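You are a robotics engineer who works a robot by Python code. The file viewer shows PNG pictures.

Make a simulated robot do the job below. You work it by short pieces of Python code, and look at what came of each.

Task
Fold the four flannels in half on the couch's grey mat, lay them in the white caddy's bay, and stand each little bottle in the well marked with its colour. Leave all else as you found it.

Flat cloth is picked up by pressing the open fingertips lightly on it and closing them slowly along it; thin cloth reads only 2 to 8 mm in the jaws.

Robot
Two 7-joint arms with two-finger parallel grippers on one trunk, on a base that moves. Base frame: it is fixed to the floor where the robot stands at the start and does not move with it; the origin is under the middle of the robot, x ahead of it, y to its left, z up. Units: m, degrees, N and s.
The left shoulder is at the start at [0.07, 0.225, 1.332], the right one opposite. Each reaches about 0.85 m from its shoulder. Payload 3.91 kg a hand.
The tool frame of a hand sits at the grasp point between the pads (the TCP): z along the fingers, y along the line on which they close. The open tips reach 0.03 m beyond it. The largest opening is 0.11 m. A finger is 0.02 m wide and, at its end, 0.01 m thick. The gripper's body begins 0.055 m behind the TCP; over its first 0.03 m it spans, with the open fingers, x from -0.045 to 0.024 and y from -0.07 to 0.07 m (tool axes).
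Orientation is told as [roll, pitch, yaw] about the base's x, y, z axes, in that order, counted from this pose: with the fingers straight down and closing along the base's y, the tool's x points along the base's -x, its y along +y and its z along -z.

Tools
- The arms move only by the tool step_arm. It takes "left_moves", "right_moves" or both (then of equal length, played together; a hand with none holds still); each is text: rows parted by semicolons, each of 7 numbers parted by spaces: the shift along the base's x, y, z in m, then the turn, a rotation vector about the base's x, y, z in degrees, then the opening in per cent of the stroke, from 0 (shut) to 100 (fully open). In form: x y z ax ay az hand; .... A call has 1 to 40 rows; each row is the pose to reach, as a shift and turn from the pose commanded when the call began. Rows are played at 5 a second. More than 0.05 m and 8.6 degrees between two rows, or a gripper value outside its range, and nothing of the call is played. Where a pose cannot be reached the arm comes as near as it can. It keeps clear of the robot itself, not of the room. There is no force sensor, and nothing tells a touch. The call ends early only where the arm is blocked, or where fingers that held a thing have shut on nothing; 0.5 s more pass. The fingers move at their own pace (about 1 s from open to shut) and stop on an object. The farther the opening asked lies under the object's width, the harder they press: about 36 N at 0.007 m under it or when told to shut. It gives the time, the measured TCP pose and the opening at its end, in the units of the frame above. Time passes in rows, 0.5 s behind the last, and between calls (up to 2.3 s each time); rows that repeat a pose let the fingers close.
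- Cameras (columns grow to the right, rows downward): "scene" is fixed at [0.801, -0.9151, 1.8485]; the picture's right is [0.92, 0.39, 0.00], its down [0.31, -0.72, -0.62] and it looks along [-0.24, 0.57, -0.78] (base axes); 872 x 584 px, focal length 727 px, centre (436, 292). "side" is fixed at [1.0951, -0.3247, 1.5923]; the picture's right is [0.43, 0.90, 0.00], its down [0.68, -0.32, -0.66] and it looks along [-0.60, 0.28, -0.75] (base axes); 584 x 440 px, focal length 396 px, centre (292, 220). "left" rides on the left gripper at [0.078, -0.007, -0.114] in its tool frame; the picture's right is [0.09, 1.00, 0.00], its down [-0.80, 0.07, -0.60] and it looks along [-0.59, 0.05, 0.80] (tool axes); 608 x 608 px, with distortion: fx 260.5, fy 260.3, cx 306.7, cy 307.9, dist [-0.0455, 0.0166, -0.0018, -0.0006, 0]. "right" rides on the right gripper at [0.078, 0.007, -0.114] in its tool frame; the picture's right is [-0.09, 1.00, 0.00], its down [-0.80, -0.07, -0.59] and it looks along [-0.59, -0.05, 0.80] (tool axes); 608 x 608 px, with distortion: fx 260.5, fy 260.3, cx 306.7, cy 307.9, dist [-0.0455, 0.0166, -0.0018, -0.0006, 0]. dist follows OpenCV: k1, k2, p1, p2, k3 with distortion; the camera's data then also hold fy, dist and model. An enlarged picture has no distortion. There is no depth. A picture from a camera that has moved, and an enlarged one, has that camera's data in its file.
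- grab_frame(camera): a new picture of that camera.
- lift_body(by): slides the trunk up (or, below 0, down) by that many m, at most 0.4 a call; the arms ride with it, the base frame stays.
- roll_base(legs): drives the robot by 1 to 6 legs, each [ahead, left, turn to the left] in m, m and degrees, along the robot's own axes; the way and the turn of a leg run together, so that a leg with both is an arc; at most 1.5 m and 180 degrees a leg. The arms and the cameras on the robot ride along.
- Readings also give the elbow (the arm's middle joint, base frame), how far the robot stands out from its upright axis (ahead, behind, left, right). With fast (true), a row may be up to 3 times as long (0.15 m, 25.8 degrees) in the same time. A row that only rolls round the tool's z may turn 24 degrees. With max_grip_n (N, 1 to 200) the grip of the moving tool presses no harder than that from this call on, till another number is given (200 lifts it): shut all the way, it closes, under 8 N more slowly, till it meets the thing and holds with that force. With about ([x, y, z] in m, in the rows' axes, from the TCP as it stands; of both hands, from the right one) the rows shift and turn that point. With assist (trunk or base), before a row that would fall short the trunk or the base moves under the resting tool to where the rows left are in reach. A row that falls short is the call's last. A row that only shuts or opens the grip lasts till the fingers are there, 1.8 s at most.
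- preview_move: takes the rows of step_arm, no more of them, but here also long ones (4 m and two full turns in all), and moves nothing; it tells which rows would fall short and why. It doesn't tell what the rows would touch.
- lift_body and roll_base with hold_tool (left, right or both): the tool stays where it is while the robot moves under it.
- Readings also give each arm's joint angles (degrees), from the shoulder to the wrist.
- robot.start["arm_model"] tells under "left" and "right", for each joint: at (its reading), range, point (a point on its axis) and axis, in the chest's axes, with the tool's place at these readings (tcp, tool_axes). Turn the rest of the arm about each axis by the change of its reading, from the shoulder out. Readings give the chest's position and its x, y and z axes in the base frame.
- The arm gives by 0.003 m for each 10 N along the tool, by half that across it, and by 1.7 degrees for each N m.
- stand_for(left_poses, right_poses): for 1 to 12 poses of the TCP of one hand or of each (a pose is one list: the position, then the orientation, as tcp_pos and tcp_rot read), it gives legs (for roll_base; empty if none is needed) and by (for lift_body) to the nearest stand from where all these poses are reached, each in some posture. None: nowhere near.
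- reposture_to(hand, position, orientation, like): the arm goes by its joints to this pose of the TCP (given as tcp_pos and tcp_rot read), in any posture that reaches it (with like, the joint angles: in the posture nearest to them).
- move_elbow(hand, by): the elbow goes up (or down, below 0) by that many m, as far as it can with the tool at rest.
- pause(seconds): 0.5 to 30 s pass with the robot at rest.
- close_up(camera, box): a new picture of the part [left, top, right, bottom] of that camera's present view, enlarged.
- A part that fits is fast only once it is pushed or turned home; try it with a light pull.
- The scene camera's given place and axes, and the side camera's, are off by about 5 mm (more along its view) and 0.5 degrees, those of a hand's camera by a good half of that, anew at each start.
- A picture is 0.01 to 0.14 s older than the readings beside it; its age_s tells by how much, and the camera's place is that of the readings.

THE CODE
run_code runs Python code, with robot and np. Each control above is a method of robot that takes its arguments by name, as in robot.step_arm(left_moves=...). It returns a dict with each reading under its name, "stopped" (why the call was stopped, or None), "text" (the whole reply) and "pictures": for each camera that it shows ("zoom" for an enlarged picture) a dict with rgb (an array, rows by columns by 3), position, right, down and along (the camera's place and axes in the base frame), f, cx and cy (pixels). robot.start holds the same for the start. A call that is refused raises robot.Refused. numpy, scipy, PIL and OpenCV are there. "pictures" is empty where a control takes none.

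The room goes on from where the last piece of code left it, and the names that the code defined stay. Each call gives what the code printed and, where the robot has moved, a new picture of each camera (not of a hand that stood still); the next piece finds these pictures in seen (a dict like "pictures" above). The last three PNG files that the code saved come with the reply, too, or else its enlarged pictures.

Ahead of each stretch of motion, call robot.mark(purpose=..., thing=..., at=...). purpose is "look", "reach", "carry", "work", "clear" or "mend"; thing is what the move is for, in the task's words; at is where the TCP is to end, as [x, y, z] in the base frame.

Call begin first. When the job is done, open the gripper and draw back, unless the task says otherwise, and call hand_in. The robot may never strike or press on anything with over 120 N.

Request:
begin()

```text
The code runs in /workdir/runs/start0.
clock: 0.0
left_tcp_pos: [0.4415, 0.0399, 0.9406]
left_tcp_rot: [0.0, 0.1, -0.1]
left_finger_gap: 0.11
left_joint angles: [6.8, -5.4, -23.5, 99.9, -6.8, -108.2, 30.5]
left_elbow: [0.123, 0.189, 1.038]
right_tcp_pos: [0.2582, -0.5603, 0.8785]
right_tcp_rot: [0.1, 0.0, 0.0]
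right_finger_gap: 0.11
right_joint angles: [-7.6, 101.9, -47.2, 97.0, -34.3, 6.0, 95.6]
right_elbow: [0.09, -0.522, 1.377]
trunk travel left (down, up): [-0.827, 0.113]
robot x, y, heading: [0.0018, -0.0008, 0.2]
stands out: [0.49, 0.26, 0.28, 0.63]
chest position: [0.0034, -0.0032, 1.3315]
chest axes: [[1.0, 0.0, -0.0026], [0.0, 1.0, 0.0024], [0.0026, -0.0024, 1.0]]
at 0 s; pictures: scene, right, left, side
```

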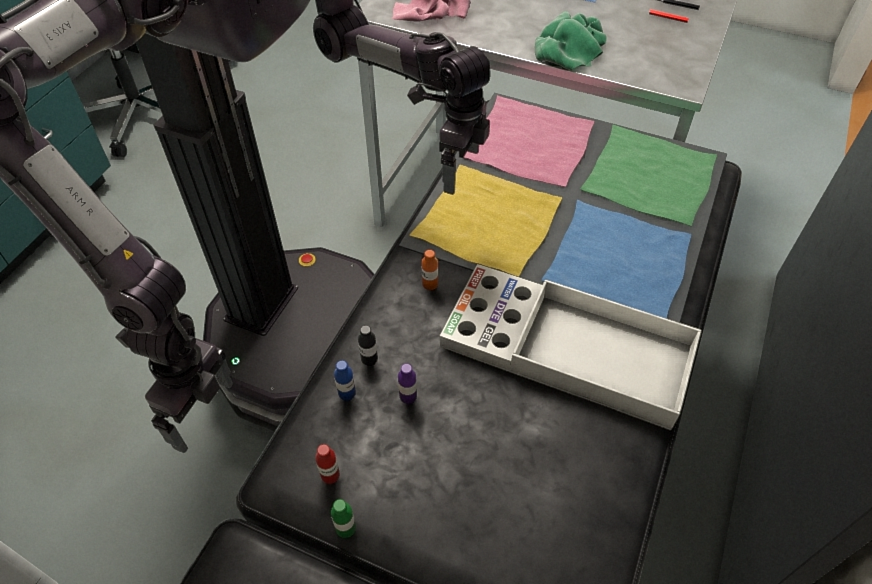

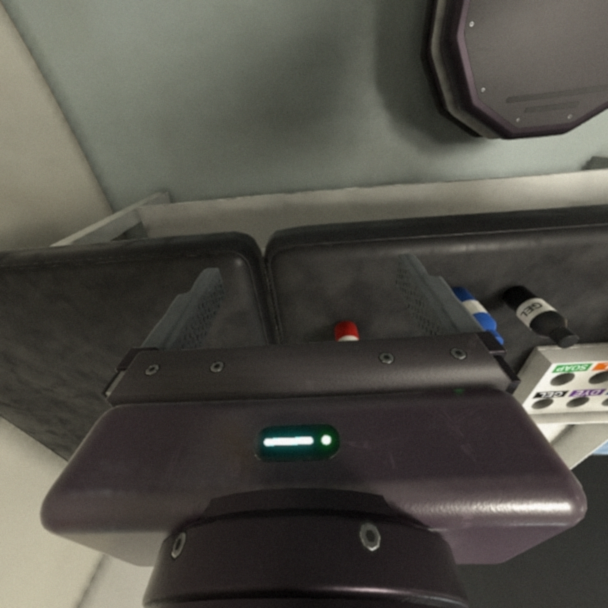

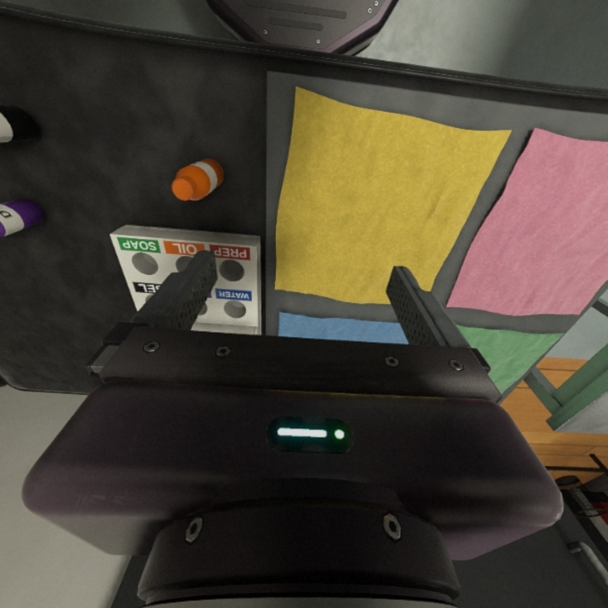

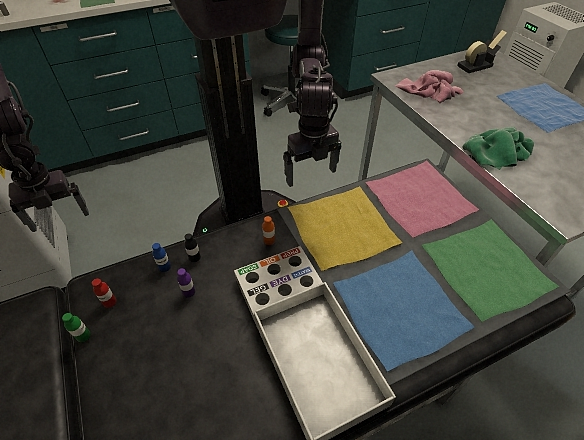

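```python
import numpy as np, json
from PIL import Image
print(robot.start.keys())
for k,v in robot.start['pictures'].items():
    print(k,{a:(b if a!='rgb' else b.shape) for a,b in v.items()})
print(robot.start['arm_model'])
z1=robot.close_up(camera='scene',box=[420,240,720,440])
print(z1['text'])
print({a:(b if a!='rgb' else b.shape) for a,b in z1['pictures']['zoom'].items()})
z2=robot.close_up(camera='scene',box=[390,80,750,330])
z3=robot.close_up(camera='scene',box=[280,320,460,560])
```

```text
dict_keys(['stopped', 'text', 'clock', 'left_tcp_pos', 'left_tcp_rot', 'left_finger_gap', 'left_joint angles', 'left_elbow', 'right_tcp_pos', 'right_tcp_rot', 'right_finger_gap', 'right_joint angles', 'right_elbow', 'trunk travel left (down, up)', 'robot x, y, heading', 'stands out', 'chest position', 'chest axes', 'pictures', 'arm_model'])
scene {'position': array([ 0.801 , -0.9151,  1.8485]), 'right': array([0.9201, 0.3916, 0.    ]), 'down': array([ 0.3068, -0.7209, -0.6214]), 'along': array([-0.2434,  0.5718, -0.7835]), 'f': 727.0, 'cx': 436.0, 'cy': 292.0, 'age_s': 0.096, 'rgb': (584, 872, 3)}
right {'position': array([ 0.1803, -0.5538,  0.9914]), 'right': array([0.0889, 0.9961, 0.002 ]), 'down': array([ 0.8011, -0.0726,  0.5941]), 'along': array([ 0.5919, -0.0512, -0.8044]), 'f': 260.5, 'cx': 306.7, 'cy': 307.9, 'fy': 260.3, 'dist': array([-0.0455,  0.0166, -0.0018, -0.0006,  0.    ]), 'model': 'radial', 'age_s': 0.094, 'rgb': (608, 608, 3)}
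left {'position': array([0.3635, 0.0334, 1.0543]), 'right': array([-0.0854,  0.9963,  0.0014]), 'down': array([0.802 , 0.0679, 0.5936]), 'along': array([ 0.5913,  0.0517, -0.8048]), 'f': 260.5, 'cx': 306.7, 'cy': 307.9, 'fy': 260.3, 'dist': array([-0.0455,  0.0166, -0.0018, -0.0006,  0.    ]), 'model': 'radial', 'age_s': 0.108, 'rgb': (608, 608, 3)}
side {'position': array([ 1.0951, -0.3247,  1.5923]), 'right': array([0.431 , 0.9024, 0.    ]), 'down': array([ 0.6776, -0.3236, -0.6604]), 'along': array([-0.5959,  0.2846, -0.7509]), 'f': 395.9, 'cx': 292.0, 'cy': 220.0, 'age_s': 0.087, 'rgb': (440, 584, 3)}
{'left': {'at': [6.79, -5.39, -23.53, 99.85, -6.84, -108.23, 30.45], 'range': [[-66.0, 170.0], [-23.0, 147.0], [-147.0, 147.0], [2.0, 144.0], [-84.0, 84.0], [-115.0, 115.0], [-172.0, 172.0]], 'point': [[0.0666, 0.1582, 0.0], [0.0666, 0.2282, -0.0002], [0.0774, 0.2195, -0.0891], [0.1208, 0.1914, -0.2936], [0.3747, 0.0813, -0.2226], [0.4359, 0.0452, -0.1987], [0.4362, 0.045, -0.2537]], 'axis': [[0.0, -1.0, 0.0024], [0.9927, 0.0003, 0.1207], [-0.1202, 0.0964, 0.9881], [-0.4067, -0.9127, 0.0396], [-0.2734, 0.1629, 0.948], [-0.5076, -0.8616, 0.0017], [-0.0041, 0.0043, 1.0]], 'slides': [False, False, False, False, False, False, False], 'tcp': [0.4367, 0.0444, -0.3887], 'tool_axes': [[-1.0, 0.0009, -0.0041], [0.0009, 1.0, -0.0043], [0.0041, -0.0043, -1.0]]}, 'right': {'at': [-7.62, 101.89, -47.16, 96.99, -34.28, 5.97, 95.6], 'range': [[-66.0, 170.0], [-23.0, 147.0], [-147.0, 147.0], [2.0, 144.0], [-84.0, 84.0], [-115.0, 115.0], [-172.0, 172.0]], 'point': [[0.0666, -0.1518, 0.0007], [0.0666, -0.2218, 0.0009], [0.069, -0.3098, 0.0195], [0.0862, -0.5183, 0.0469], [0.2516, -0.5474, -0.1843], [0.2527, -0.5554, -0.2588], [0.253, -0.5556, -0.3138]], 'axis': [[0.0, -1.0, 0.0024], [-0.9915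, 0.0003, 0.1301], [0.0268, -0.978, 0.2067], [0.8136, 0.1415, 0.564], [0.0973, -0.9894, 0.1079], [0.9951, 0.0984, 0.0048], [0.0052, -0.0034, -1.0]], 'slides': [False, False, False, False, False, False, False], 'tcp': [0.2537, -0.5561, -0.4488], 'tool_axes': [[-1.0, -0.0008, -0.0052], [-0.0008, 1.0, -0.0034], [0.0052, -0.0034, -1.0]]}}
2.91 times; it has an f, cx and cy of its own
{'position': array([ 0.801 , -0.9151,  1.8485]), 'right': array([0.9201, 0.3916, 0.    ]), 'down': array([ 0.3068, -0.7209, -0.6214]), 'along': array([-0.2434,  0.5718, -0.7835]), 'f': 2113.2, 'cx': 46.5, 'cy': 152.5, 'age_s': 0.096, 'rgb': (584, 872, 3)}
at 0 s; pictures: 002_zoom.png, 003_zoom.png, 004_zoom.png
```

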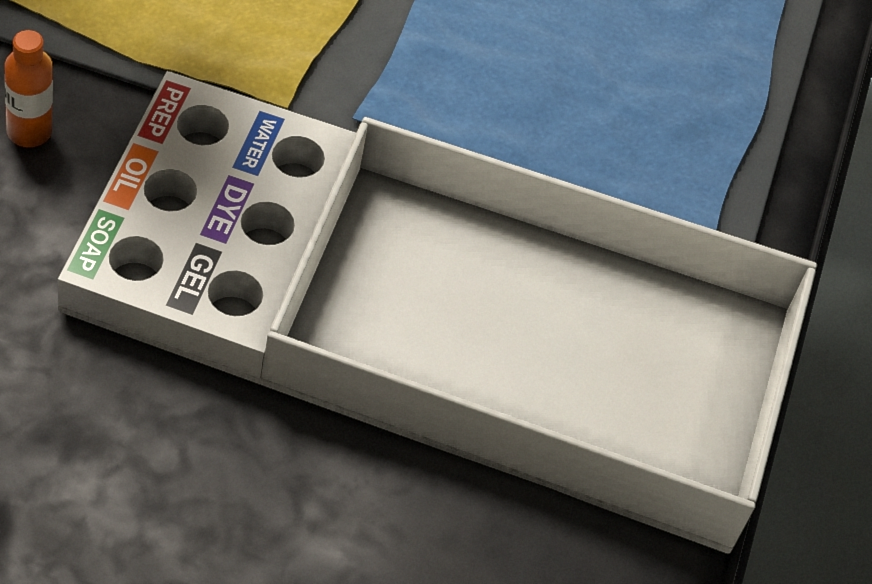

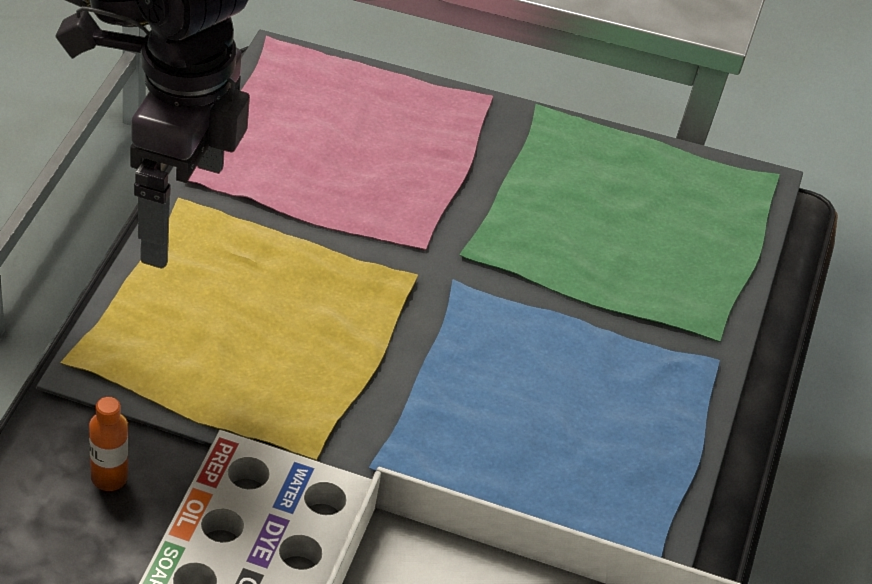

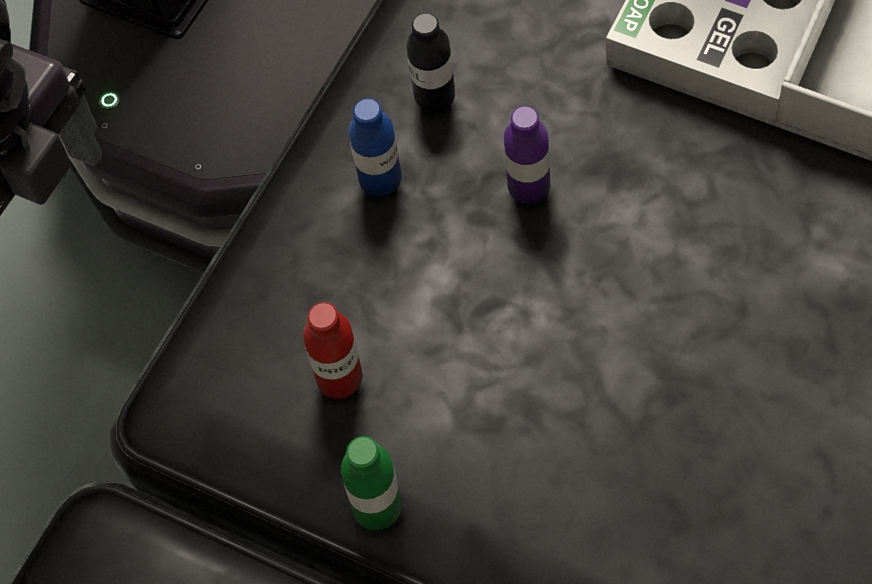

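```python
import cv2
def ray(p,u,v):
    if 'dist' in p and p['dist'] is not None:
        K=np.array([[p['f'],0,p['cx']],[0,p.get('fy',p['f']),p['cy']],[0,0,1.]])
        xy=cv2.undistortPointsIter(np.array([[[u,v]]],float),K,np.array(p['dist'],float),None,None,(3,100,1e-9))[0,0]
    else:
        xy=[(u-p['cx'])/p['f'],(v-p['cy'])/p['f']]
    d=np.array(p['right'])*xy[0]+np.array(p['down'])*xy[1]+np.array(p['along'])
    return np.array(p['position'],float),d/np.linalg.norm(d)
def onz(p,u,v,z):
    o,d=ray(p,u,v); return o+d*(z-o[2])/d[2]
def proj(p,X):
    X=np.array(X,float)-p['position']
    c=np.array([X@p['right'],X@p['down'],X@p['along']])
    x,y=c[0]/c[2],c[1]/c[2]
    if 'dist' in p and p['dist'] is not None:
        k1,k2,p1,p2,k3=p['dist']; r2=x*x+y*y
        f=1+k1*r2+k2*r2*r2+k3*r2**3
        x,y=x*f+2*p1*x*y+p2*(r2+2*x*x), y*f+p1*(r2+2*y*y)+2*p2*x*y
    return np.array([p['f']*x+p['cx'],p.get('fy',p['f'])*y+p['cy']])
def tri(*obs):
    A=np.zeros((3,3));b=np.zeros(3);R=[]
    for p,u,v in obs:
        o,d=ray(p,u,v);M=np.eye(3)-np.outer(d,d);A+=M;b+=M@o;R.append((o,M))
    X=np.linalg.solve(A,b)
    return X,[round(float(np.linalg.norm(M@(X-o))),4) for o,M in R]
np.set_printoptions(precision=4,suppress=True)
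Z1=z1['pictures']['zoom'];Z2=z2['pictures']['zoom'];Z3=z3['pictures']['zoom']
S1=robot.close_up(camera='side',box=[215,230,415,440])['pictures']['zoom']
S2=robot.close_up(camera='side',box=[270,150,570,380])['pictures']['zoom']
S3=robot.close_up(camera='side',box=[50,200,290,360])['pictures']['zoom']
```

```text
at 0 s; pictures: 005_zoom.png, 006_zoom.png, 007_zoom.png
```

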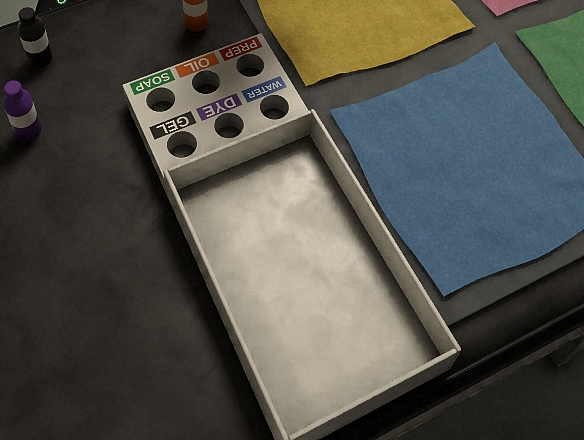

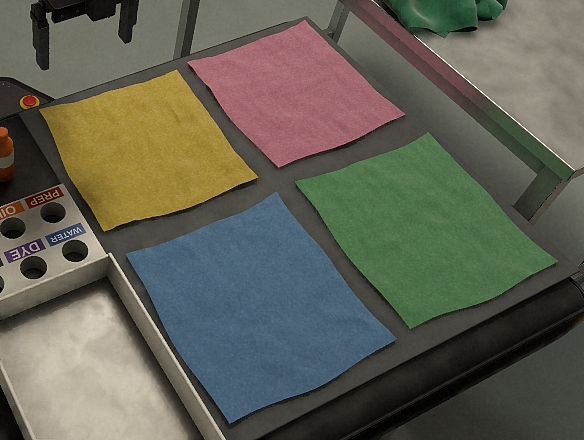

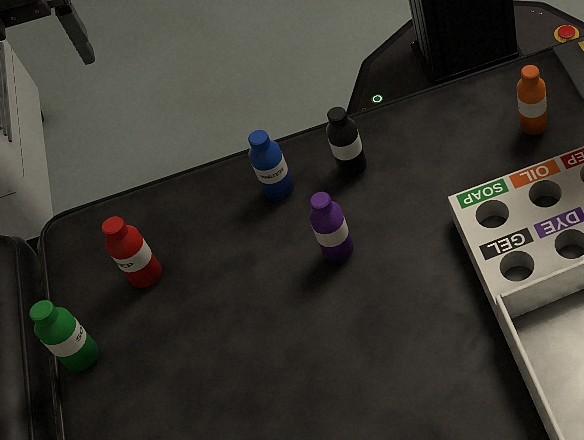

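```python
L0=robot.start['pictures']['left'];R0=robot.start['pictures']['right']
pts={
'Y nn':[(Z2,61,362),(S2,39,109),(L0,296,87)],
'Y np':[(Z2,178,199),(S2,178,70),(L0,512,130)],
'Y fp':[(Z2,418,274),(S2,259,178)],
'Y fn':[(S2,105,231),(L0,275,290)],
'P nn':[(Z2,188,181),(S2,188,61),(L0,534,128)],
'P np':[(Z2,266,37),(S2,305,21)],
'P fp':[(Z2,492,96),(S2,405,115)],
'P fn':[(Z2,427,249),(S2,279,166),(L0,447,306)],
'G nn':[(Z2,461,255),(S2,295,181)],
'G np':[(Z2,536,103),(S2,428,133)],
'G fp':[(Z2,779,174),(S2,557,261)],
'G fn':[(Z2,720,340),(S2,411,328)],
'B nn':[(Z2,370,467),(S2,126,254),(L0,279,312)],
'B np':[(Z2,453,280),(S2,277,192)],
'B fp':[(Z2,719,360),(S2,396,339)],
'wPREP':[(Z1,203,125),(S1,250,65),(L0,232,270)],
'wOIL':[(Z1,170,190),(S1,205.5,82)],
'wSOAP':[(Z1,136,258.5),(S1,160,99.5),(L0,144,264)],
'wWATER':[(Z1,298.5,157),(S1,274,107),(L0,235,310)],
'wDYE':[(Z1,268,223),(S1,228.5,125.5)],
'wGEL':[(Z1,236,293),(S1,181,144)],
'cad nn':[(Z1,58,279),(S1,123,85),(L0,110,233)],
'cad np':[(Z1,166,71),(S1,260,34),(L0,260,236)],
'bay np':[(Z1,363,118),(S1,313,110)],
'bay nn':[(Z1,270,333),(S1,165,172)],
'bay fp':[(Z1,816,264),(S1,460,350)],
'bay floor np':[(Z1,362,168),(S1,309,135)],
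'orange':[(Z1,27.5,41),(S3,530,72),(L0,182,189)],
'black':[(Z3,425,24),(S3,337,114)],
'blue':[(Z3,367,109),(S3,258,138)],
'purple':[(Z3,525,117.5),(S3,320,200)],
'red':[(Z3,323,315),(S3,113,225)],
'green':[(Z3,362.5,450),(S3,42,310)],
}
for k,o in pts.items():
    print(k,*tri(*o))
```

```text
Y nn [0.3405 0.0224 0.7175] [0.006, 0.0064, 0.0029]
Y np [0.3538 0.2721 0.7083] [0.0086, 0.0043, 0.007]
Y fp [0.6073 0.2544 0.7205] [0.0071, 0.0071]
Y fn [0.5895 0.0045 0.7058] [0.0019, 0.0019]
P nn [0.3522 0.292  0.7163] [0.0089, 0.002, 0.0091]
P np [0.3481 0.545  0.7151] [0.0071, 0.0071]
P fp [0.5995 0.5445 0.7141] [0.0075, 0.0075]
P fn [0.5994 0.2973 0.7092] [0.0095, 0.0021, 0.0083]
G nn [0.6364 0.2965 0.7211] [0.0054, 0.0054]
G np [0.6453 0.5471 0.7169] [0.0078, 0.0078]
G fp [0.896  0.5309 0.7206] [0.007, 0.007]
G fn [0.8858 0.2846 0.7177] [0.0062, 0.0062]
B nn [0.6333 0.0151 0.7121] [0.0088, 0.0053, 0.0068]
B np [0.639  0.2635 0.7178] [0.0062, 0.0062]
B fp [0.8897 0.2546 0.7219] [0.0065, 0.0065]
wPREP [ 0.545  -0.0513  0.7381] [0.0078, 0.006, 0.0048]
wOIL [ 0.5507 -0.1153  0.7488] [0.006, 0.006]
wSOAP [ 0.5445 -0.1718  0.7388] [0.0073, 0.0066, 0.0038]
wWATER [ 0.6137 -0.0524  0.7383] [0.0079, 0.0057, 0.0047]
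wDYE [ 0.6188 -0.1158  0.7493] [0.0061, 0.0061]
wGEL [ 0.6185 -0.1762  0.7508] [0.0058, 0.0058]
cad nn [ 0.504  -0.2047  0.7372] [0.007, 0.0068, 0.0036]
cad np [ 0.4998 -0.0128  0.7292] [0.0113, 0.0076, 0.0076]
bay np [ 0.6506 -0.0211  0.7644] [0.0064, 0.0064]
bay nn [ 0.6515 -0.2079  0.7673] [0.0069, 0.0069]
bay fp [ 0.948  -0.0261  0.7698] [0.006, 0.006]
bay floor np [ 0.6571 -0.0272  0.7217] [0.0061, 0.0061]
orange [ 0.4283 -0.0756  0.7986] [0.0066, 0.0066, 0.0029]
black [ 0.4011 -0.2859  0.8058] [0.0057, 0.0057]
blue [ 0.3976 -0.3678  0.8073] [0.0064, 0.0064]
purple [ 0.501  -0.3307  0.8076] [0.0057, 0.0057]
red [ 0.4442 -0.5168  0.8083] [0.0057, 0.0057]
green [ 0.5094 -0.5861  0.8082] [0.0058, 0.0058]
at 0 s; pictures: none, as the robot has not moved
```

```python
a=robot.close_up(camera='right',box=[0,0,608,400])['pictures']['zoom']
b=robot.close_up(camera='right',box=[400,0,608,260])['pictures']['zoom']
c=robot.close_up(camera='scene',box=[130,0,560,430])['pictures']['zoom']
RA,RB,SC=a,b,c
```

```text
at 0 s; pictures: 008_zoom.png, 009_zoom.png, 010_zoom.png
```

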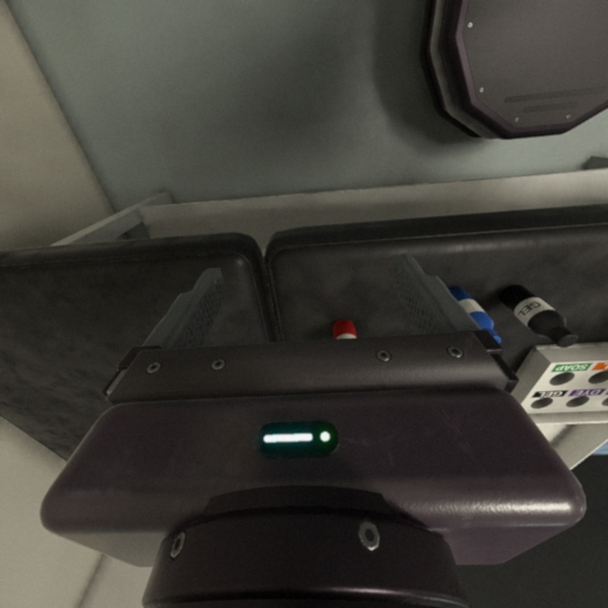

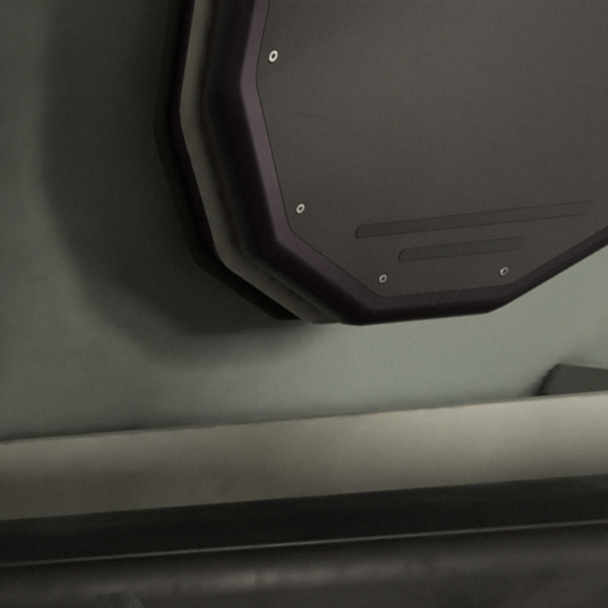

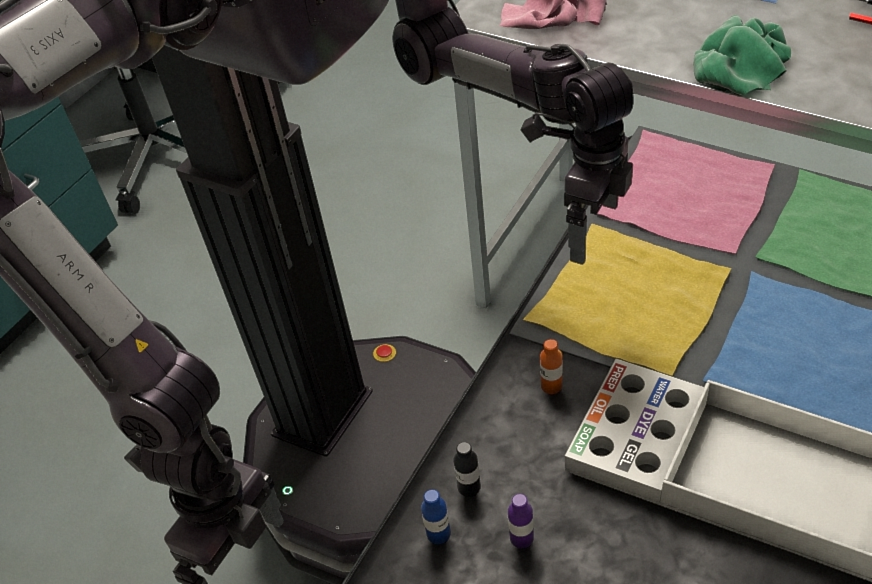

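```python
F1=robot.close_up(camera='scene',box=[400,100,550,200])['pictures']['zoom']
F2=robot.close_up(camera='side',box=[265,115,365,190])['pictures']['zoom']
L1=robot.close_up(camera='left',box=[90,140,310,360])['pictures']['zoom']
print({a:(b if a!='rgb' else b.shape) for a,b in L1.items()})
```

```text
{'position': array([0.3635, 0.0334, 1.0543]), 'right': array([-0.0854,  0.9963,  0.0014]), 'down': array([0.802 , 0.0679, 0.5936]), 'along': array([ 0.5913,  0.0517, -0.8048]), 'f': 700.8, 'cx': 598.7, 'cy': 462.9, 'age_s': 0.108, 'rgb': (608, 608, 3)}
at 0 s; pictures: 011_zoom.png, 012_zoom.png, 013_zoom.png
```

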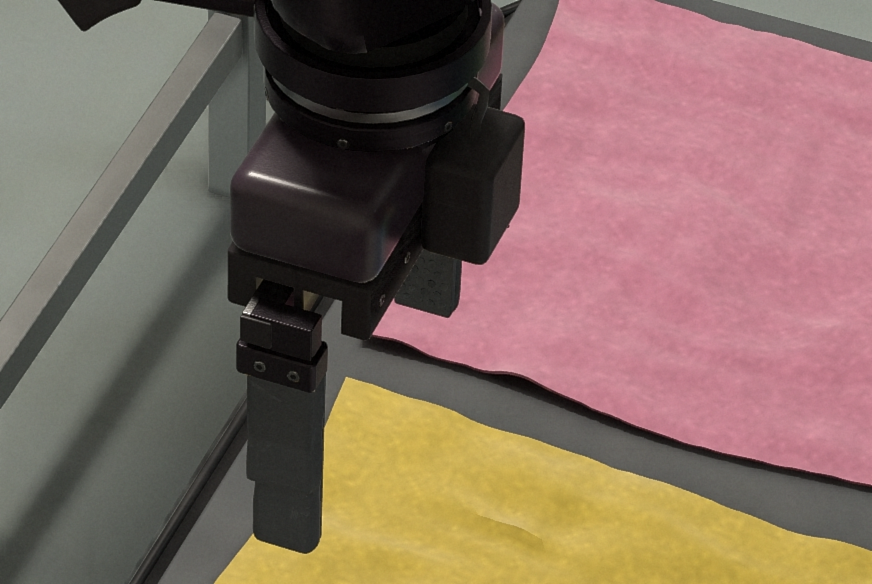

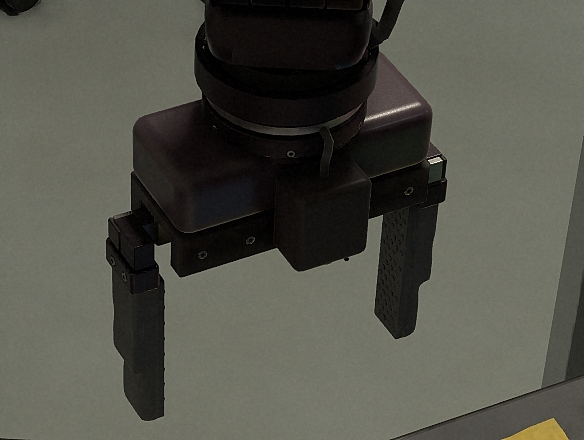

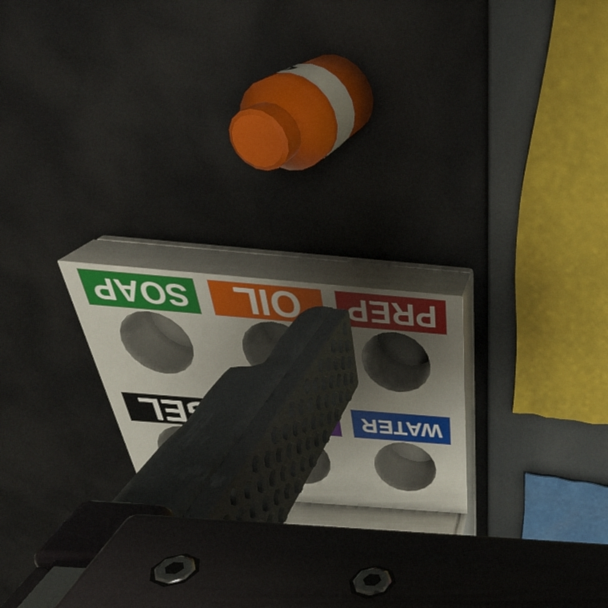

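```python
from scipy.optimize import least_squares
from scipy.spatial.transform import Rotation as Rot
def Rtool(rpy): return Rot.from_euler('xyz',rpy,degrees=True).as_matrix()@np.diag([-1,1,-1.])
for p,n in [(Z1,'scene'),(Z2,'scene'),(Z3,'scene'),(F1,'scene'),(SC,'scene'),(S1,'side'),(S2,'side'),(S3,'side'),(F2,'side'),(L0,'left'),(L1,'left'),(R0,'right'),(RB,'right'),(RA,'right')]:
    p['cam']=n
pts['wPREP'][2]=(L1,396,361.5); pts['wSOAP'][2]=(L1,157,342); pts['wWATER'][2]=(L1,405.5,466.5)
pts['orange'][2]=(L1,258.5,139); pts['cad nn'][2]=(L1,57,261); pts['cad np'][2]=(L1,464,296)
pts['Y fn'][1]=(L1,513,412); pts['B nn'][2]=(L1,525,473)
pts['wSOAP'].append((R0,563,379)); pts['wGEL'].append((R0,542.5,404)); pts['cad nn'].append((R0,537,347)); pts['black'].append((R0,569,340))
pts['wDYE'].append((R0,578,402)); pts['wOIL'].append((R0,599,378))
T=np.array(robot.start['left_tcp_pos'])
known=[(F1,287,548,T+[0,-0.065,-0.03]),(F1,425,311,T+[0,0.055,-0.03]),(F2,152,419,T+[0.01,-0.06,-0.03]),(F2,405,337,T+[0.01,0.06,-0.03])]
cams=['scene','side','left','right']
def corr(p,c):
    q=dict(p); 
    R0_=np.array([p['right'],p['down'],p['along']]).T
    U,_,Vt=np.linalg.svd(R0_);R0_=U@Vt
    R=R0_@Rot.from_rotvec(c[3:]).as_matrix()
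    q['position']=np.array(p['position'])+R0_@c[:3]
    q['right'],q['down'],q['along']=R.T
    return q
names=list(pts)
groups=[[n for n in names if n[0] in 'YPGB' and n[1]==' '],[n for n in names if n[0]=='w' or n.startswith('cad')],['orange','black','blue','purple','red','green'],['bay np','bay nn','bay fp']]
gs=[0.002,0.0005,0.0005,0.0005]
def res(x):
    C={c:x[6*i:6*i+6] for i,c in enumerate(cams)}
    P={n:x[24+3*i:27+3*i] for i,n in enumerate(names)}
    r=[]
    for c in cams:
        s=1 if c in('scene','side') else 0.6
        r+=list(C[c][:3]/(s*np.array([.004,.004,.007])))+list(C[c][3:]/(s*np.radians(0.4)))
    for n in names:
        for p,u,v in pts[n]:
            r+=list((proj(corr(p,C[p['cam']]),P[n])-[u,v])/(1.0 if n[1]!=' ' else 1.5))
    for p,u,v,X in known:
        r+=list((proj(corr(p,C[p['cam']]),X)-[u,v])/4)
    for g,s in zip(groups,gs):
        z=np.array([P[n][2] for n in g]); r+=list((z-z.mean())/s)
    return np.array(r)
x0=np.concatenate([np.zeros(24)]+[tri(*pts[n])[0] for n in names])
sol=least_squares(res,x0,loss='soft_l1')
CC={c:sol.x[6*i:6*i+6] for i,c in enumerate(cams)}
for c in cams: print(c,CC[c][:3],np.degrees(CC[c][3:]))
P={n:sol.x[24+3*i:27+3*i] for i,n in enumerate(names)}
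for n in names: print(n,P[n],[np.round(proj(corr(p,CC[p['cam']]),P[n])-[u,v],1).tolist() for p,u,v in pts[n]])
for p,u,v,X in known: print(proj(corr(p,CC[p['cam']]),X)-[u,v])
cov=np.linalg.inv(sol.jac.T@sol.jac); print(np.sqrt(np.diag(cov))[24:36])
```

```text
scene [-0.0011  0.0046 -0.0023] [-0.2829 -0.2111  0.0417]
side [ 0.0005 -0.0002  0.0088] [ 0.1635 -0.1345  0.0134]
left [ 0.0008 -0.0002 -0.0045] [-0.0914  0.0623  0.05  ]
right [ 0.0008 -0.0012 -0.0008] [ 0.2585  0.0379 -0.1815]
Y nn [0.3342 0.0215 0.707 ] [[0.5, -0.0], [-0.1, 0.3], [-0.1, -0.5]]
Y np [0.3494 0.2689 0.7056] [[0.8, -1.3], [-1.7, -0.5], [-0.5, -0.1]]
Y fp [0.5995 0.2562 0.7071] [[-0.0, 0.5], [0.4, -0.6]]
Y fn [0.5857 0.0037 0.7077] [[-1.1, 0.8], [0.5, -0.0]]
P nn [0.3465 0.2937 0.7069] [[-2.6, -0.5], [0.1, 2.5], [0.3, 1.2]]
P np [0.3411 0.5423 0.7067] [[0.2, 0.2], [-0.2, -0.7]]
P fp [0.5933 0.5406 0.7066] [[0.4, 0.3], [-0.2, -1.1]]
P fn [0.5965 0.2938 0.7069] [[-0.5, -0.6], [-0.0, 1.5], [0.1, 0.3]]
G nn [0.6292 0.2981 0.7071] [[-0.4, -0.4], [0.1, 1.1]]
G np [0.6384 0.5462 0.707 ] [[0.1, 0.8], [0.4, -1.1]]
G fp [0.8898 0.533  0.7071] [[-0.2, 0.4], [0.5, -0.3]]
G fn [0.88   0.2839 0.7064] [[0.5, -0.5], [-0.8, 0.1]]
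B nn [0.6306 0.0121 0.7078] [[-0.6, 0.6], [-1.0, 0.4], [0.9, 0.4]]
B np [0.6322 0.2628 0.7067] [[0.2, -0.2], [-0.4, 0.1]]
B fp [0.8837 0.2571 0.7069] [[0.0, 0.1], [0.0, -0.1]]
wPREP [ 0.5428 -0.055   0.7343] [[-0.3, -0.0], [-0.3, 0.3], [0.2, 0.2]]
wOIL [ 0.5426 -0.1156  0.7344] [[0.2, 0.5], [-0.1, 0.4], [1.8, -1.3]]
wSOAP [ 0.5418 -0.1751  0.7343] [[-0.3, -0.4], [0.2, -0.0], [-0.0, 0.3], [-1.0, -0.4]]
wWATER [ 0.6111 -0.0555  0.7342] [[-0.2, -0.3], [-0.1, 0.3], [-0.0, 0.2]]
wDYE [ 0.6108 -0.1153  0.7344] [[-0.1, -0.2], [0.2, -0.0], [-0.6, -0.3]]
wGEL [ 0.6103 -0.1755  0.7345] [[-0.3, -0.1], [0.6, 0.5], [-0.4, -0.3]]
cad nn [ 0.5021 -0.2099  0.7342] [[0.0, 0.3], [-1.0, 0.3], [0.1, -0.2], [14.7, 16.2]]
cad np [ 0.5034 -0.0193  0.7342] [[1.4, -0.3], [1.3, -0.8], [-0.8, -0.5]]
bay np [ 0.6435 -0.0214  0.7521] [[0.4, -0.0], [-0.5, -0.6]]
bay nn [ 0.6433 -0.2077  0.7522] [[0.1, 0.6], [0.4, -1.2]]
bay fp [ 0.943  -0.0234  0.7522] [[-0.2, -0.0], [0.2, 0.3]]
bay floor np [ 0.6495 -0.0265  0.7069] [[-0.0, -0.1], [-0.0, 0.2]]
orange [ 0.4251 -0.0792  0.7933] [[0.6, 0.2], [-0.3, -0.3], [0.0, -0.2]]
black [ 0.3916 -0.2874  0.7931] [[0.1, -0.3], [-0.4, -0.2], [-0.1, 0.2]]
blue [ 0.3872 -0.3694  0.7932] [[0.1, 0.6], [0.3, -0.8]]
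purple [ 0.4919 -0.332   0.7933] [[-0.1, -0.0], [0.1, 0.2]]
red [ 0.4341 -0.52    0.7933] [[-0.1, 0.0], [0.2, 0.1]]
green [ 0.5001 -0.5902  0.7932] [[0.0, 0.1], [0.0, -0.1]]
[-2.5599 -2.1265]
[-1.8312  0.4633]
[4.0363 1.6586]
[-0.2592  1.2416]
[0.0019 0.002  0.0028 0.0021 0.0035 0.0034 0.002  0.0035 0.0032 0.0019
 0.0019 0.0028]
at 0 s; pictures: none, as the robot has not moved
```

```python
def cp(p,cam=None):
    cam=cam or p['cam']
    return corr(p,CC[cam])
SC0=robot.start['pictures']['scene'];SC0['cam']='scene';SD0=robot.start['pictures']['side'];SD0['cam']='side'
def projN(p,X):
    X=np.asarray(X,float)-p['position']
    c=np.stack([X@p['right'],X@p['down'],X@p['along']],-1)
    x,y=c[...,0]/c[...,2],c[...,1]/c[...,2]
    if p.get('dist') is not None:
        k1,k2,p1,p2,k3=p['dist']; r2=x*x+y*y
        f=1+k1*r2+k2*r2*r2+k3*r2**3
        x,y=x*f+2*p1*x*y+p2*(r2+2*x*x), y*f+p1*(r2+2*y*y)+2*p2*x*y
    return p['f']*x+p['cx'],p.get('fy',p['f'])*y+p['cy']
def ortho(p,xr,yr,z,s=1200,grid=0.05,gain=1.0):
    # picture: up=+x, left=+y
    H=int((xr[1]-xr[0])*s);W=int((yr[1]-yr[0])*s)
    xs=xr[1]-(np.arange(H)+.5)/s; ys=yr[1]-(np.arange(W)+.5)/s
    X=np.stack(np.broadcast_arrays(xs[:,None],ys[None,:],z),-1)
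    u,v=projN(p,X)
    im=cv2.remap(np.ascontiguousarray(p['rgb']),u.astype('f4'),v.astype('f4'),cv2.INTER_CUBIC)
    im=np.clip(im.astype(float)*gain,0,255).astype('u1')
    if grid:
        ov=im.copy()
        for x in np.arange(np.ceil(xr[0]/grid),xr[1]/grid)*grid:
            r=int((xr[1]-x)*s);cv2.line(ov,(0,r),(W,r),(255,255,255),1);cv2.putText(im,'%.2f'%x,(2,r-2),0,0.4,(255,255,0),1);cv2.putText(ov,'%.2f'%x,(2,r-2),0,0.4,(255,255,0),1)
        for y in np.arange(np.ceil(yr[0]/grid),yr[1]/grid)*grid:
            c=int((yr[1]-y)*s);cv2.line(ov,(c,0),(c,H),(255,255,255),1);cv2.putText(im,'%.2f'%y,(c+2,12),0,0.4,(255,255,0),1);cv2.putText(ov,'%.2f'%y,(c+2,12),0,0.4,(255,255,0),1)
        im=cv2.addWeighted(im,0.75,ov,0.25,0)
    return im
def save(im,n): Image.fromarray(im).save(n)
save(ortho(cp(SC0),(0.25,1.02),(-0.3,0.65),0.707,gain=1.3),'o1.png')
# furniture
print('table corner far',tri((cp(SC0),702,103),(cp(SD0),556,238)))
print('table front-near', onz(cp(SD0),372,75,0.88), onz(cp(SD0),372,75,0.85))
print('table leg foot',onz(cp(SC),482,305,0))
for uv in [(165,200),(300,192),(450,181),(600,172)]:
    print('rail low edge',[onz(cp(R0),*uv,z) for z in (0.5,0.55,0.6)])
print('couch edge',onz(cp(R0),400,240,0.69),onz(cp(R0),400,221,0.62))
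print('leg?',onz(cp(RB),555,365,0),onz(cp(RB),538,395,0),onz(cp(R0),165,194,0))
print('base front',tri((cp(L0),319,41),(cp(RB),504,271)),tri((cp(L0),265,34),(cp(RB),383,278)))
print('column',[onz(cp(SC),*uv,0.24) for uv in [(325,455),(371,390),(272,432)]])
```

```text
table corner far (array([0.8214, 0.5059, 0.8484]), [0.0036, 0.0036])
table front-near [0.032 0.492 0.88 ] [-0.013   0.5266  0.85  ]
table leg foot [-0.075   0.6081  0.    ]
rail low edge [array([ 0.2734, -0.8187,  0.5   ]), array([ 0.2638, -0.7917,  0.55  ]), array([ 0.2542, -0.7646,  0.6   ])]
rail low edge [array([ 0.2825, -0.5733,  0.5   ]), array([ 0.272 , -0.5712,  0.55  ]), array([ 0.2615, -0.5691,  0.6   ])]
rail low edge [array([ 0.2852, -0.31  ,  0.5   ]), array([ 0.2744, -0.3347,  0.55  ]), array([ 0.2636, -0.3594,  0.6   ])]
rail low edge [array([ 0.2919, -0.052 ,  0.5   ]), array([ 0.2804, -0.103 ,  0.55  ]), array([ 0.2689, -0.1539,  0.6   ])]
couch edge [ 0.3068 -0.4501  0.69  ] [ 0.3078 -0.4296  0.62  ]
leg? [0.3558 0.4012 0.    ] [0.3941 0.3983 0.    ] [ 0.3494 -1.0811  0.    ]
base front (array([0.2201, 0.0513, 0.2641]), [0.0004, 0.0004]) (array([ 0.2176, -0.0657,  0.2644]), [0.0017, 0.0017])
column [array([-0.0691, -0.0785,  0.24  ]), array([-0.0677,  0.1008,  0.24  ]), array([-0.1972, -0.0718,  0.24  ])]
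at 0 s; pictures: o1.png
```

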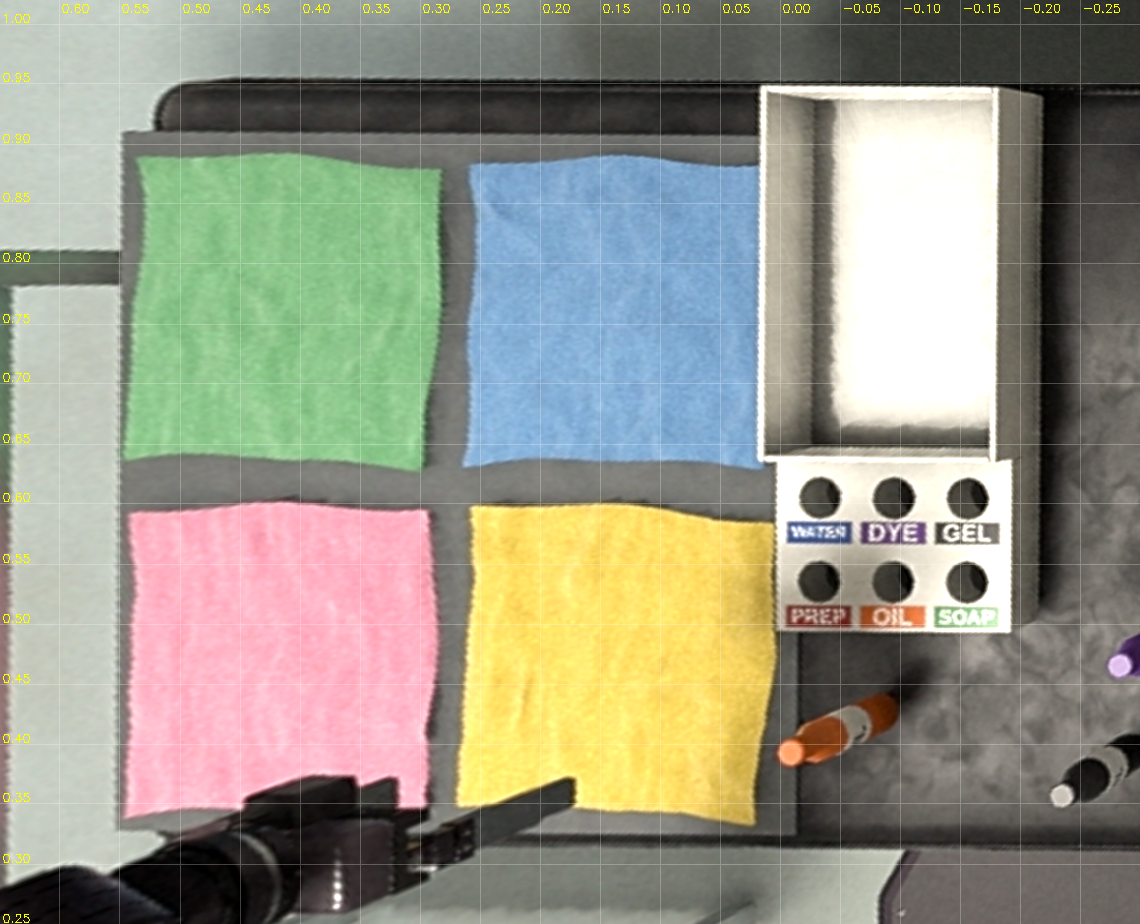

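```python
T1=robot.close_up(camera='scene',box=[600,50,780,170])['pictures']['zoom'];T1['cam']='scene'
T2=robot.close_up(camera='side',box=[460,170,584,330])['pictures']['zoom'];T2['cam']='side'
T3=robot.close_up(camera='side',box=[330,50,470,200])['pictures']['zoom'];T3['cam']='side'
```

```text
at 0 s; pictures: 014_zoom.png, 015_zoom.png, 016_zoom.png
```

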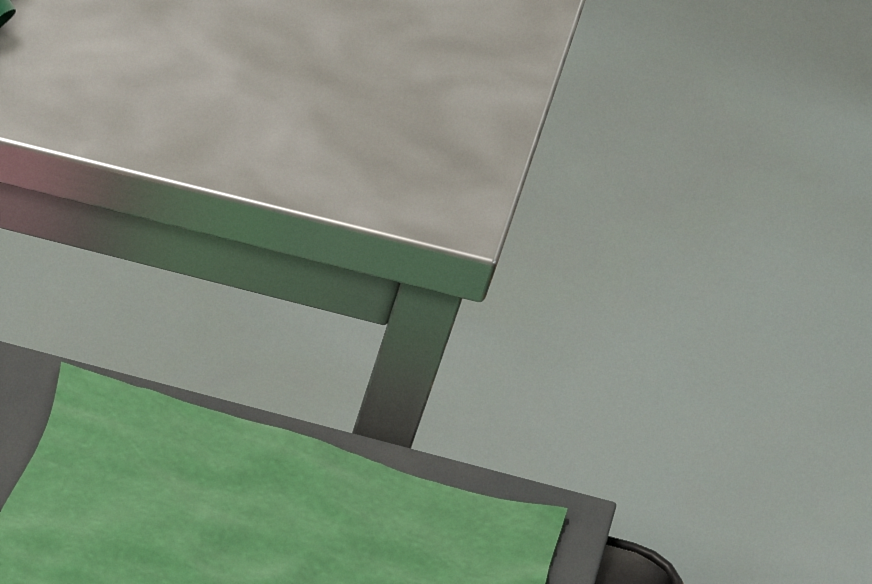

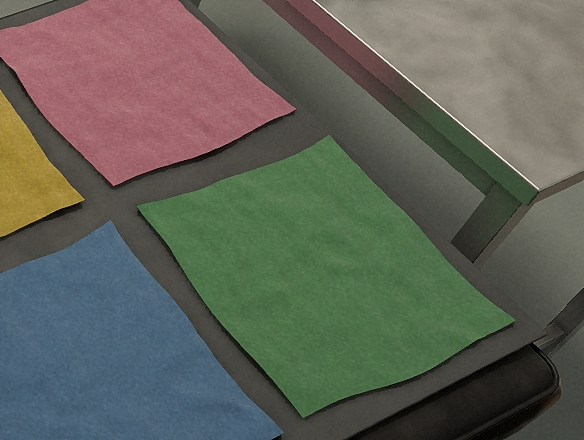

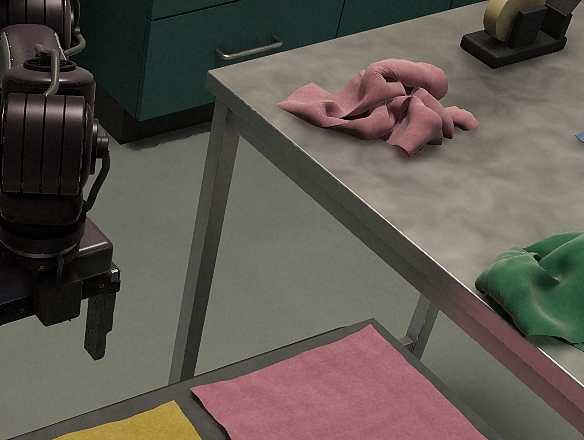

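```python
X,e=tri((cp(T1),495,262),(cp(T2),539,191));print('table corner',X,e)
print(onz(cp(T3),208,70,X[2]),onz(cp(T1),0,139,X[2]))
print('mat corner',tri((cp(T1),615,502),(cp(T2),548,335)))
G=onz(cp(SC0),570,45,X[2]+0.03);print('green rag',G,onz(cp(SC0),570,70,X[2]))
AM=robot.start['arm_model']
def fk(h,q,full=False):
    m=AM[h];R=np.eye(3);t=np.zeros(3);pp=[]
    for i in range(7):
        a=np.array(m['axis'][i]);a/=np.linalg.norm(a);p=np.array(m['point'][i])
        pp.append(R@p+t)
        Ri=Rot.from_rotvec(a*np.radians(q[i]-m['at'][i])).as_matrix()
        t=t+R@(p-Ri@p);R=R@Ri
    out=(R@np.array(m['tcp'])+t,R@np.array(m['tool_axes']).T)
    return out+(np.array(pp),) if full else out
for h in('left','right'):
    print(fk(h,np.zeros(7),True))
```

```text
table corner [0.8218 0.5798 0.7986] [0.0002, 0.0002]
[-0.0986  0.5884  0.7986] [0.5801 0.5828 0.7986]
mat corner (array([0.9123, 0.5571, 0.6983]), [0.001, 0.001])
green rag [0.4839 0.6421 0.8286] [0.5047 0.5874 0.7986]
(array([ 0.0688,  0.2261, -0.8501]), array([[-1.    , -0.    ,  0.0026],
       [-0.    ,  1.    , -0.0024],
       [-0.0026, -0.0024, -1.    ]]), array([[ 0.0666,  0.1582,  0.    ],
       [ 0.0666,  0.2282, -0.0002],
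       [ 0.0668,  0.2279, -0.0902],
       [ 0.0873,  0.2275, -0.3001],
       [ 0.068 ,  0.2268, -0.5852],
       [ 0.0683,  0.2265, -0.6601],
       [ 0.0685,  0.2264, -0.7151]]))
(array([ 0.0688, -0.2239, -0.8491]), array([[-1.    , -0.    ,  0.0025],
       [-0.    ,  1.    , -0.0024],
       [-0.0025, -0.0024, -1.    ]]), array([[ 0.0666, -0.1518,  0.0007],
       [ 0.0666, -0.2218,  0.0009],
       [ 0.0668, -0.222 , -0.0891],
       [ 0.0873, -0.2225, -0.2991],
       [ 0.0681, -0.2233, -0.5842],
       [ 0.0683, -0.2234, -0.6591],
       [ 0.0684, -0.2235, -0.7141]]))
at 0 s; pictures: none, as the robot has not moved
```

```python
import time
RC=robot.close_up(camera='right',box=[30,150,230,300])['pictures']['zoom'];RC['cam']='right'
SE=robot.close_up(camera='side',box=[380,290,584,440])['pictures']['zoom'];SE['cam']='side'
LE=robot.close_up(camera='left',box=[180,0,420,110])['pictures']['zoom'];LE['cam']='left'
save(np.clip(RC['rgb']*1.5,0,255).astype('u1'),'a.png');save(np.clip(SE['rgb']*2.5,0,255).astype('u1'),'b.png');save(np.clip(LE['rgb']*1.5,0,255).astype('u1'),'c.png')
```

```text
at 0 s; pictures: a.png, b.png, c.png
```

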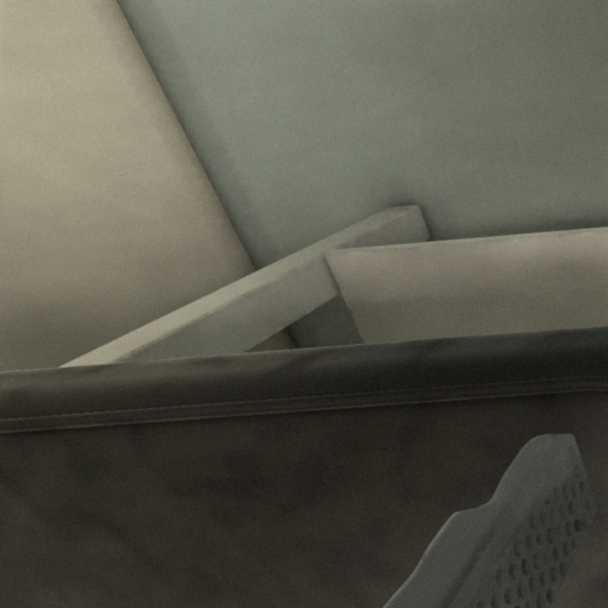

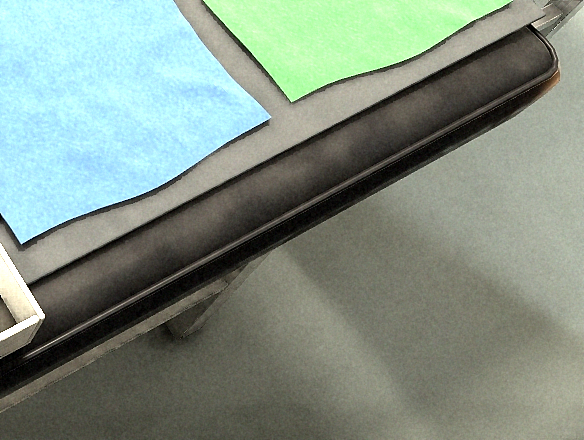

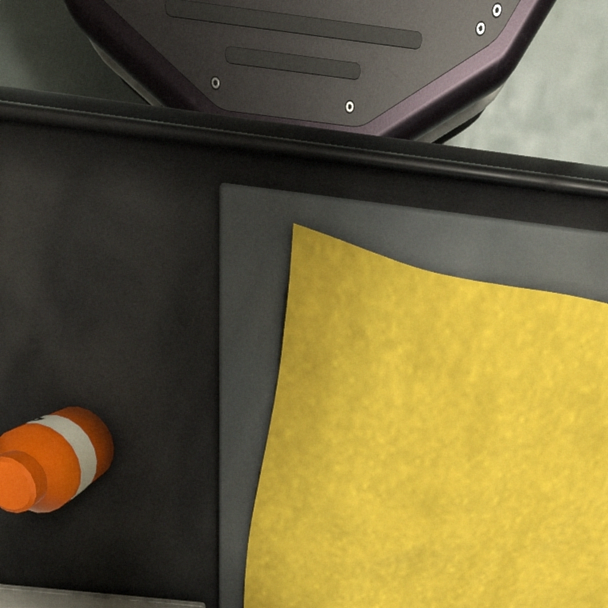

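```python
p=cp(RC)
f=[onz(p,*uv,0) for uv in [(385,208),(418,205),(431,238)]];print(f)
o,d=ray(p,323,253);Xs=o+d*(f[1][1]-o[1])/d[1];print('shelf corner',Xs)
for uv in [(300,192),(450,181),(600,172)]: print(onz(cp(R0),*uv,Xs[2]))
print('base outline',[onz(cp(RB),*uv,0.245) for uv in [(345,325),(490,315),(606,240),(250,225),(232,90)]])
print('base outline low',[onz(cp(RB),*uv,0.03) for uv in [(280,320),(192,260),(157,135)]])
g=robot.grab_frame(camera='scene');print(g['text'])
```

```text
[array([ 0.341 , -1.1112,  0.    ]), array([ 0.3412, -1.07  ,  0.    ]), array([ 0.3794, -1.0694,  0.    ])]
shelf corner [ 0.3409 -1.07    0.2127]
[ 0.3431 -0.5853  0.2127]
[ 0.3473 -0.168   0.2127]
[0.358  0.2409 0.2127]
base outline [array([ 0.2548, -0.0759,  0.245 ]), array([0.2588, 0.0718, 0.245 ]), array([0.2047, 0.1542, 0.245 ]), array([ 0.1629, -0.1977,  0.245 ]), array([ 0.0676, -0.2386,  0.245 ])]
base outline low [array([ 0.2633, -0.028 ,  0.03  ]), array([ 0.1875, -0.1602,  0.03  ]), array([ 0.0656, -0.2261,  0.03  ])]
taken
at 0 s; pictures: none, as the robot has not moved
```

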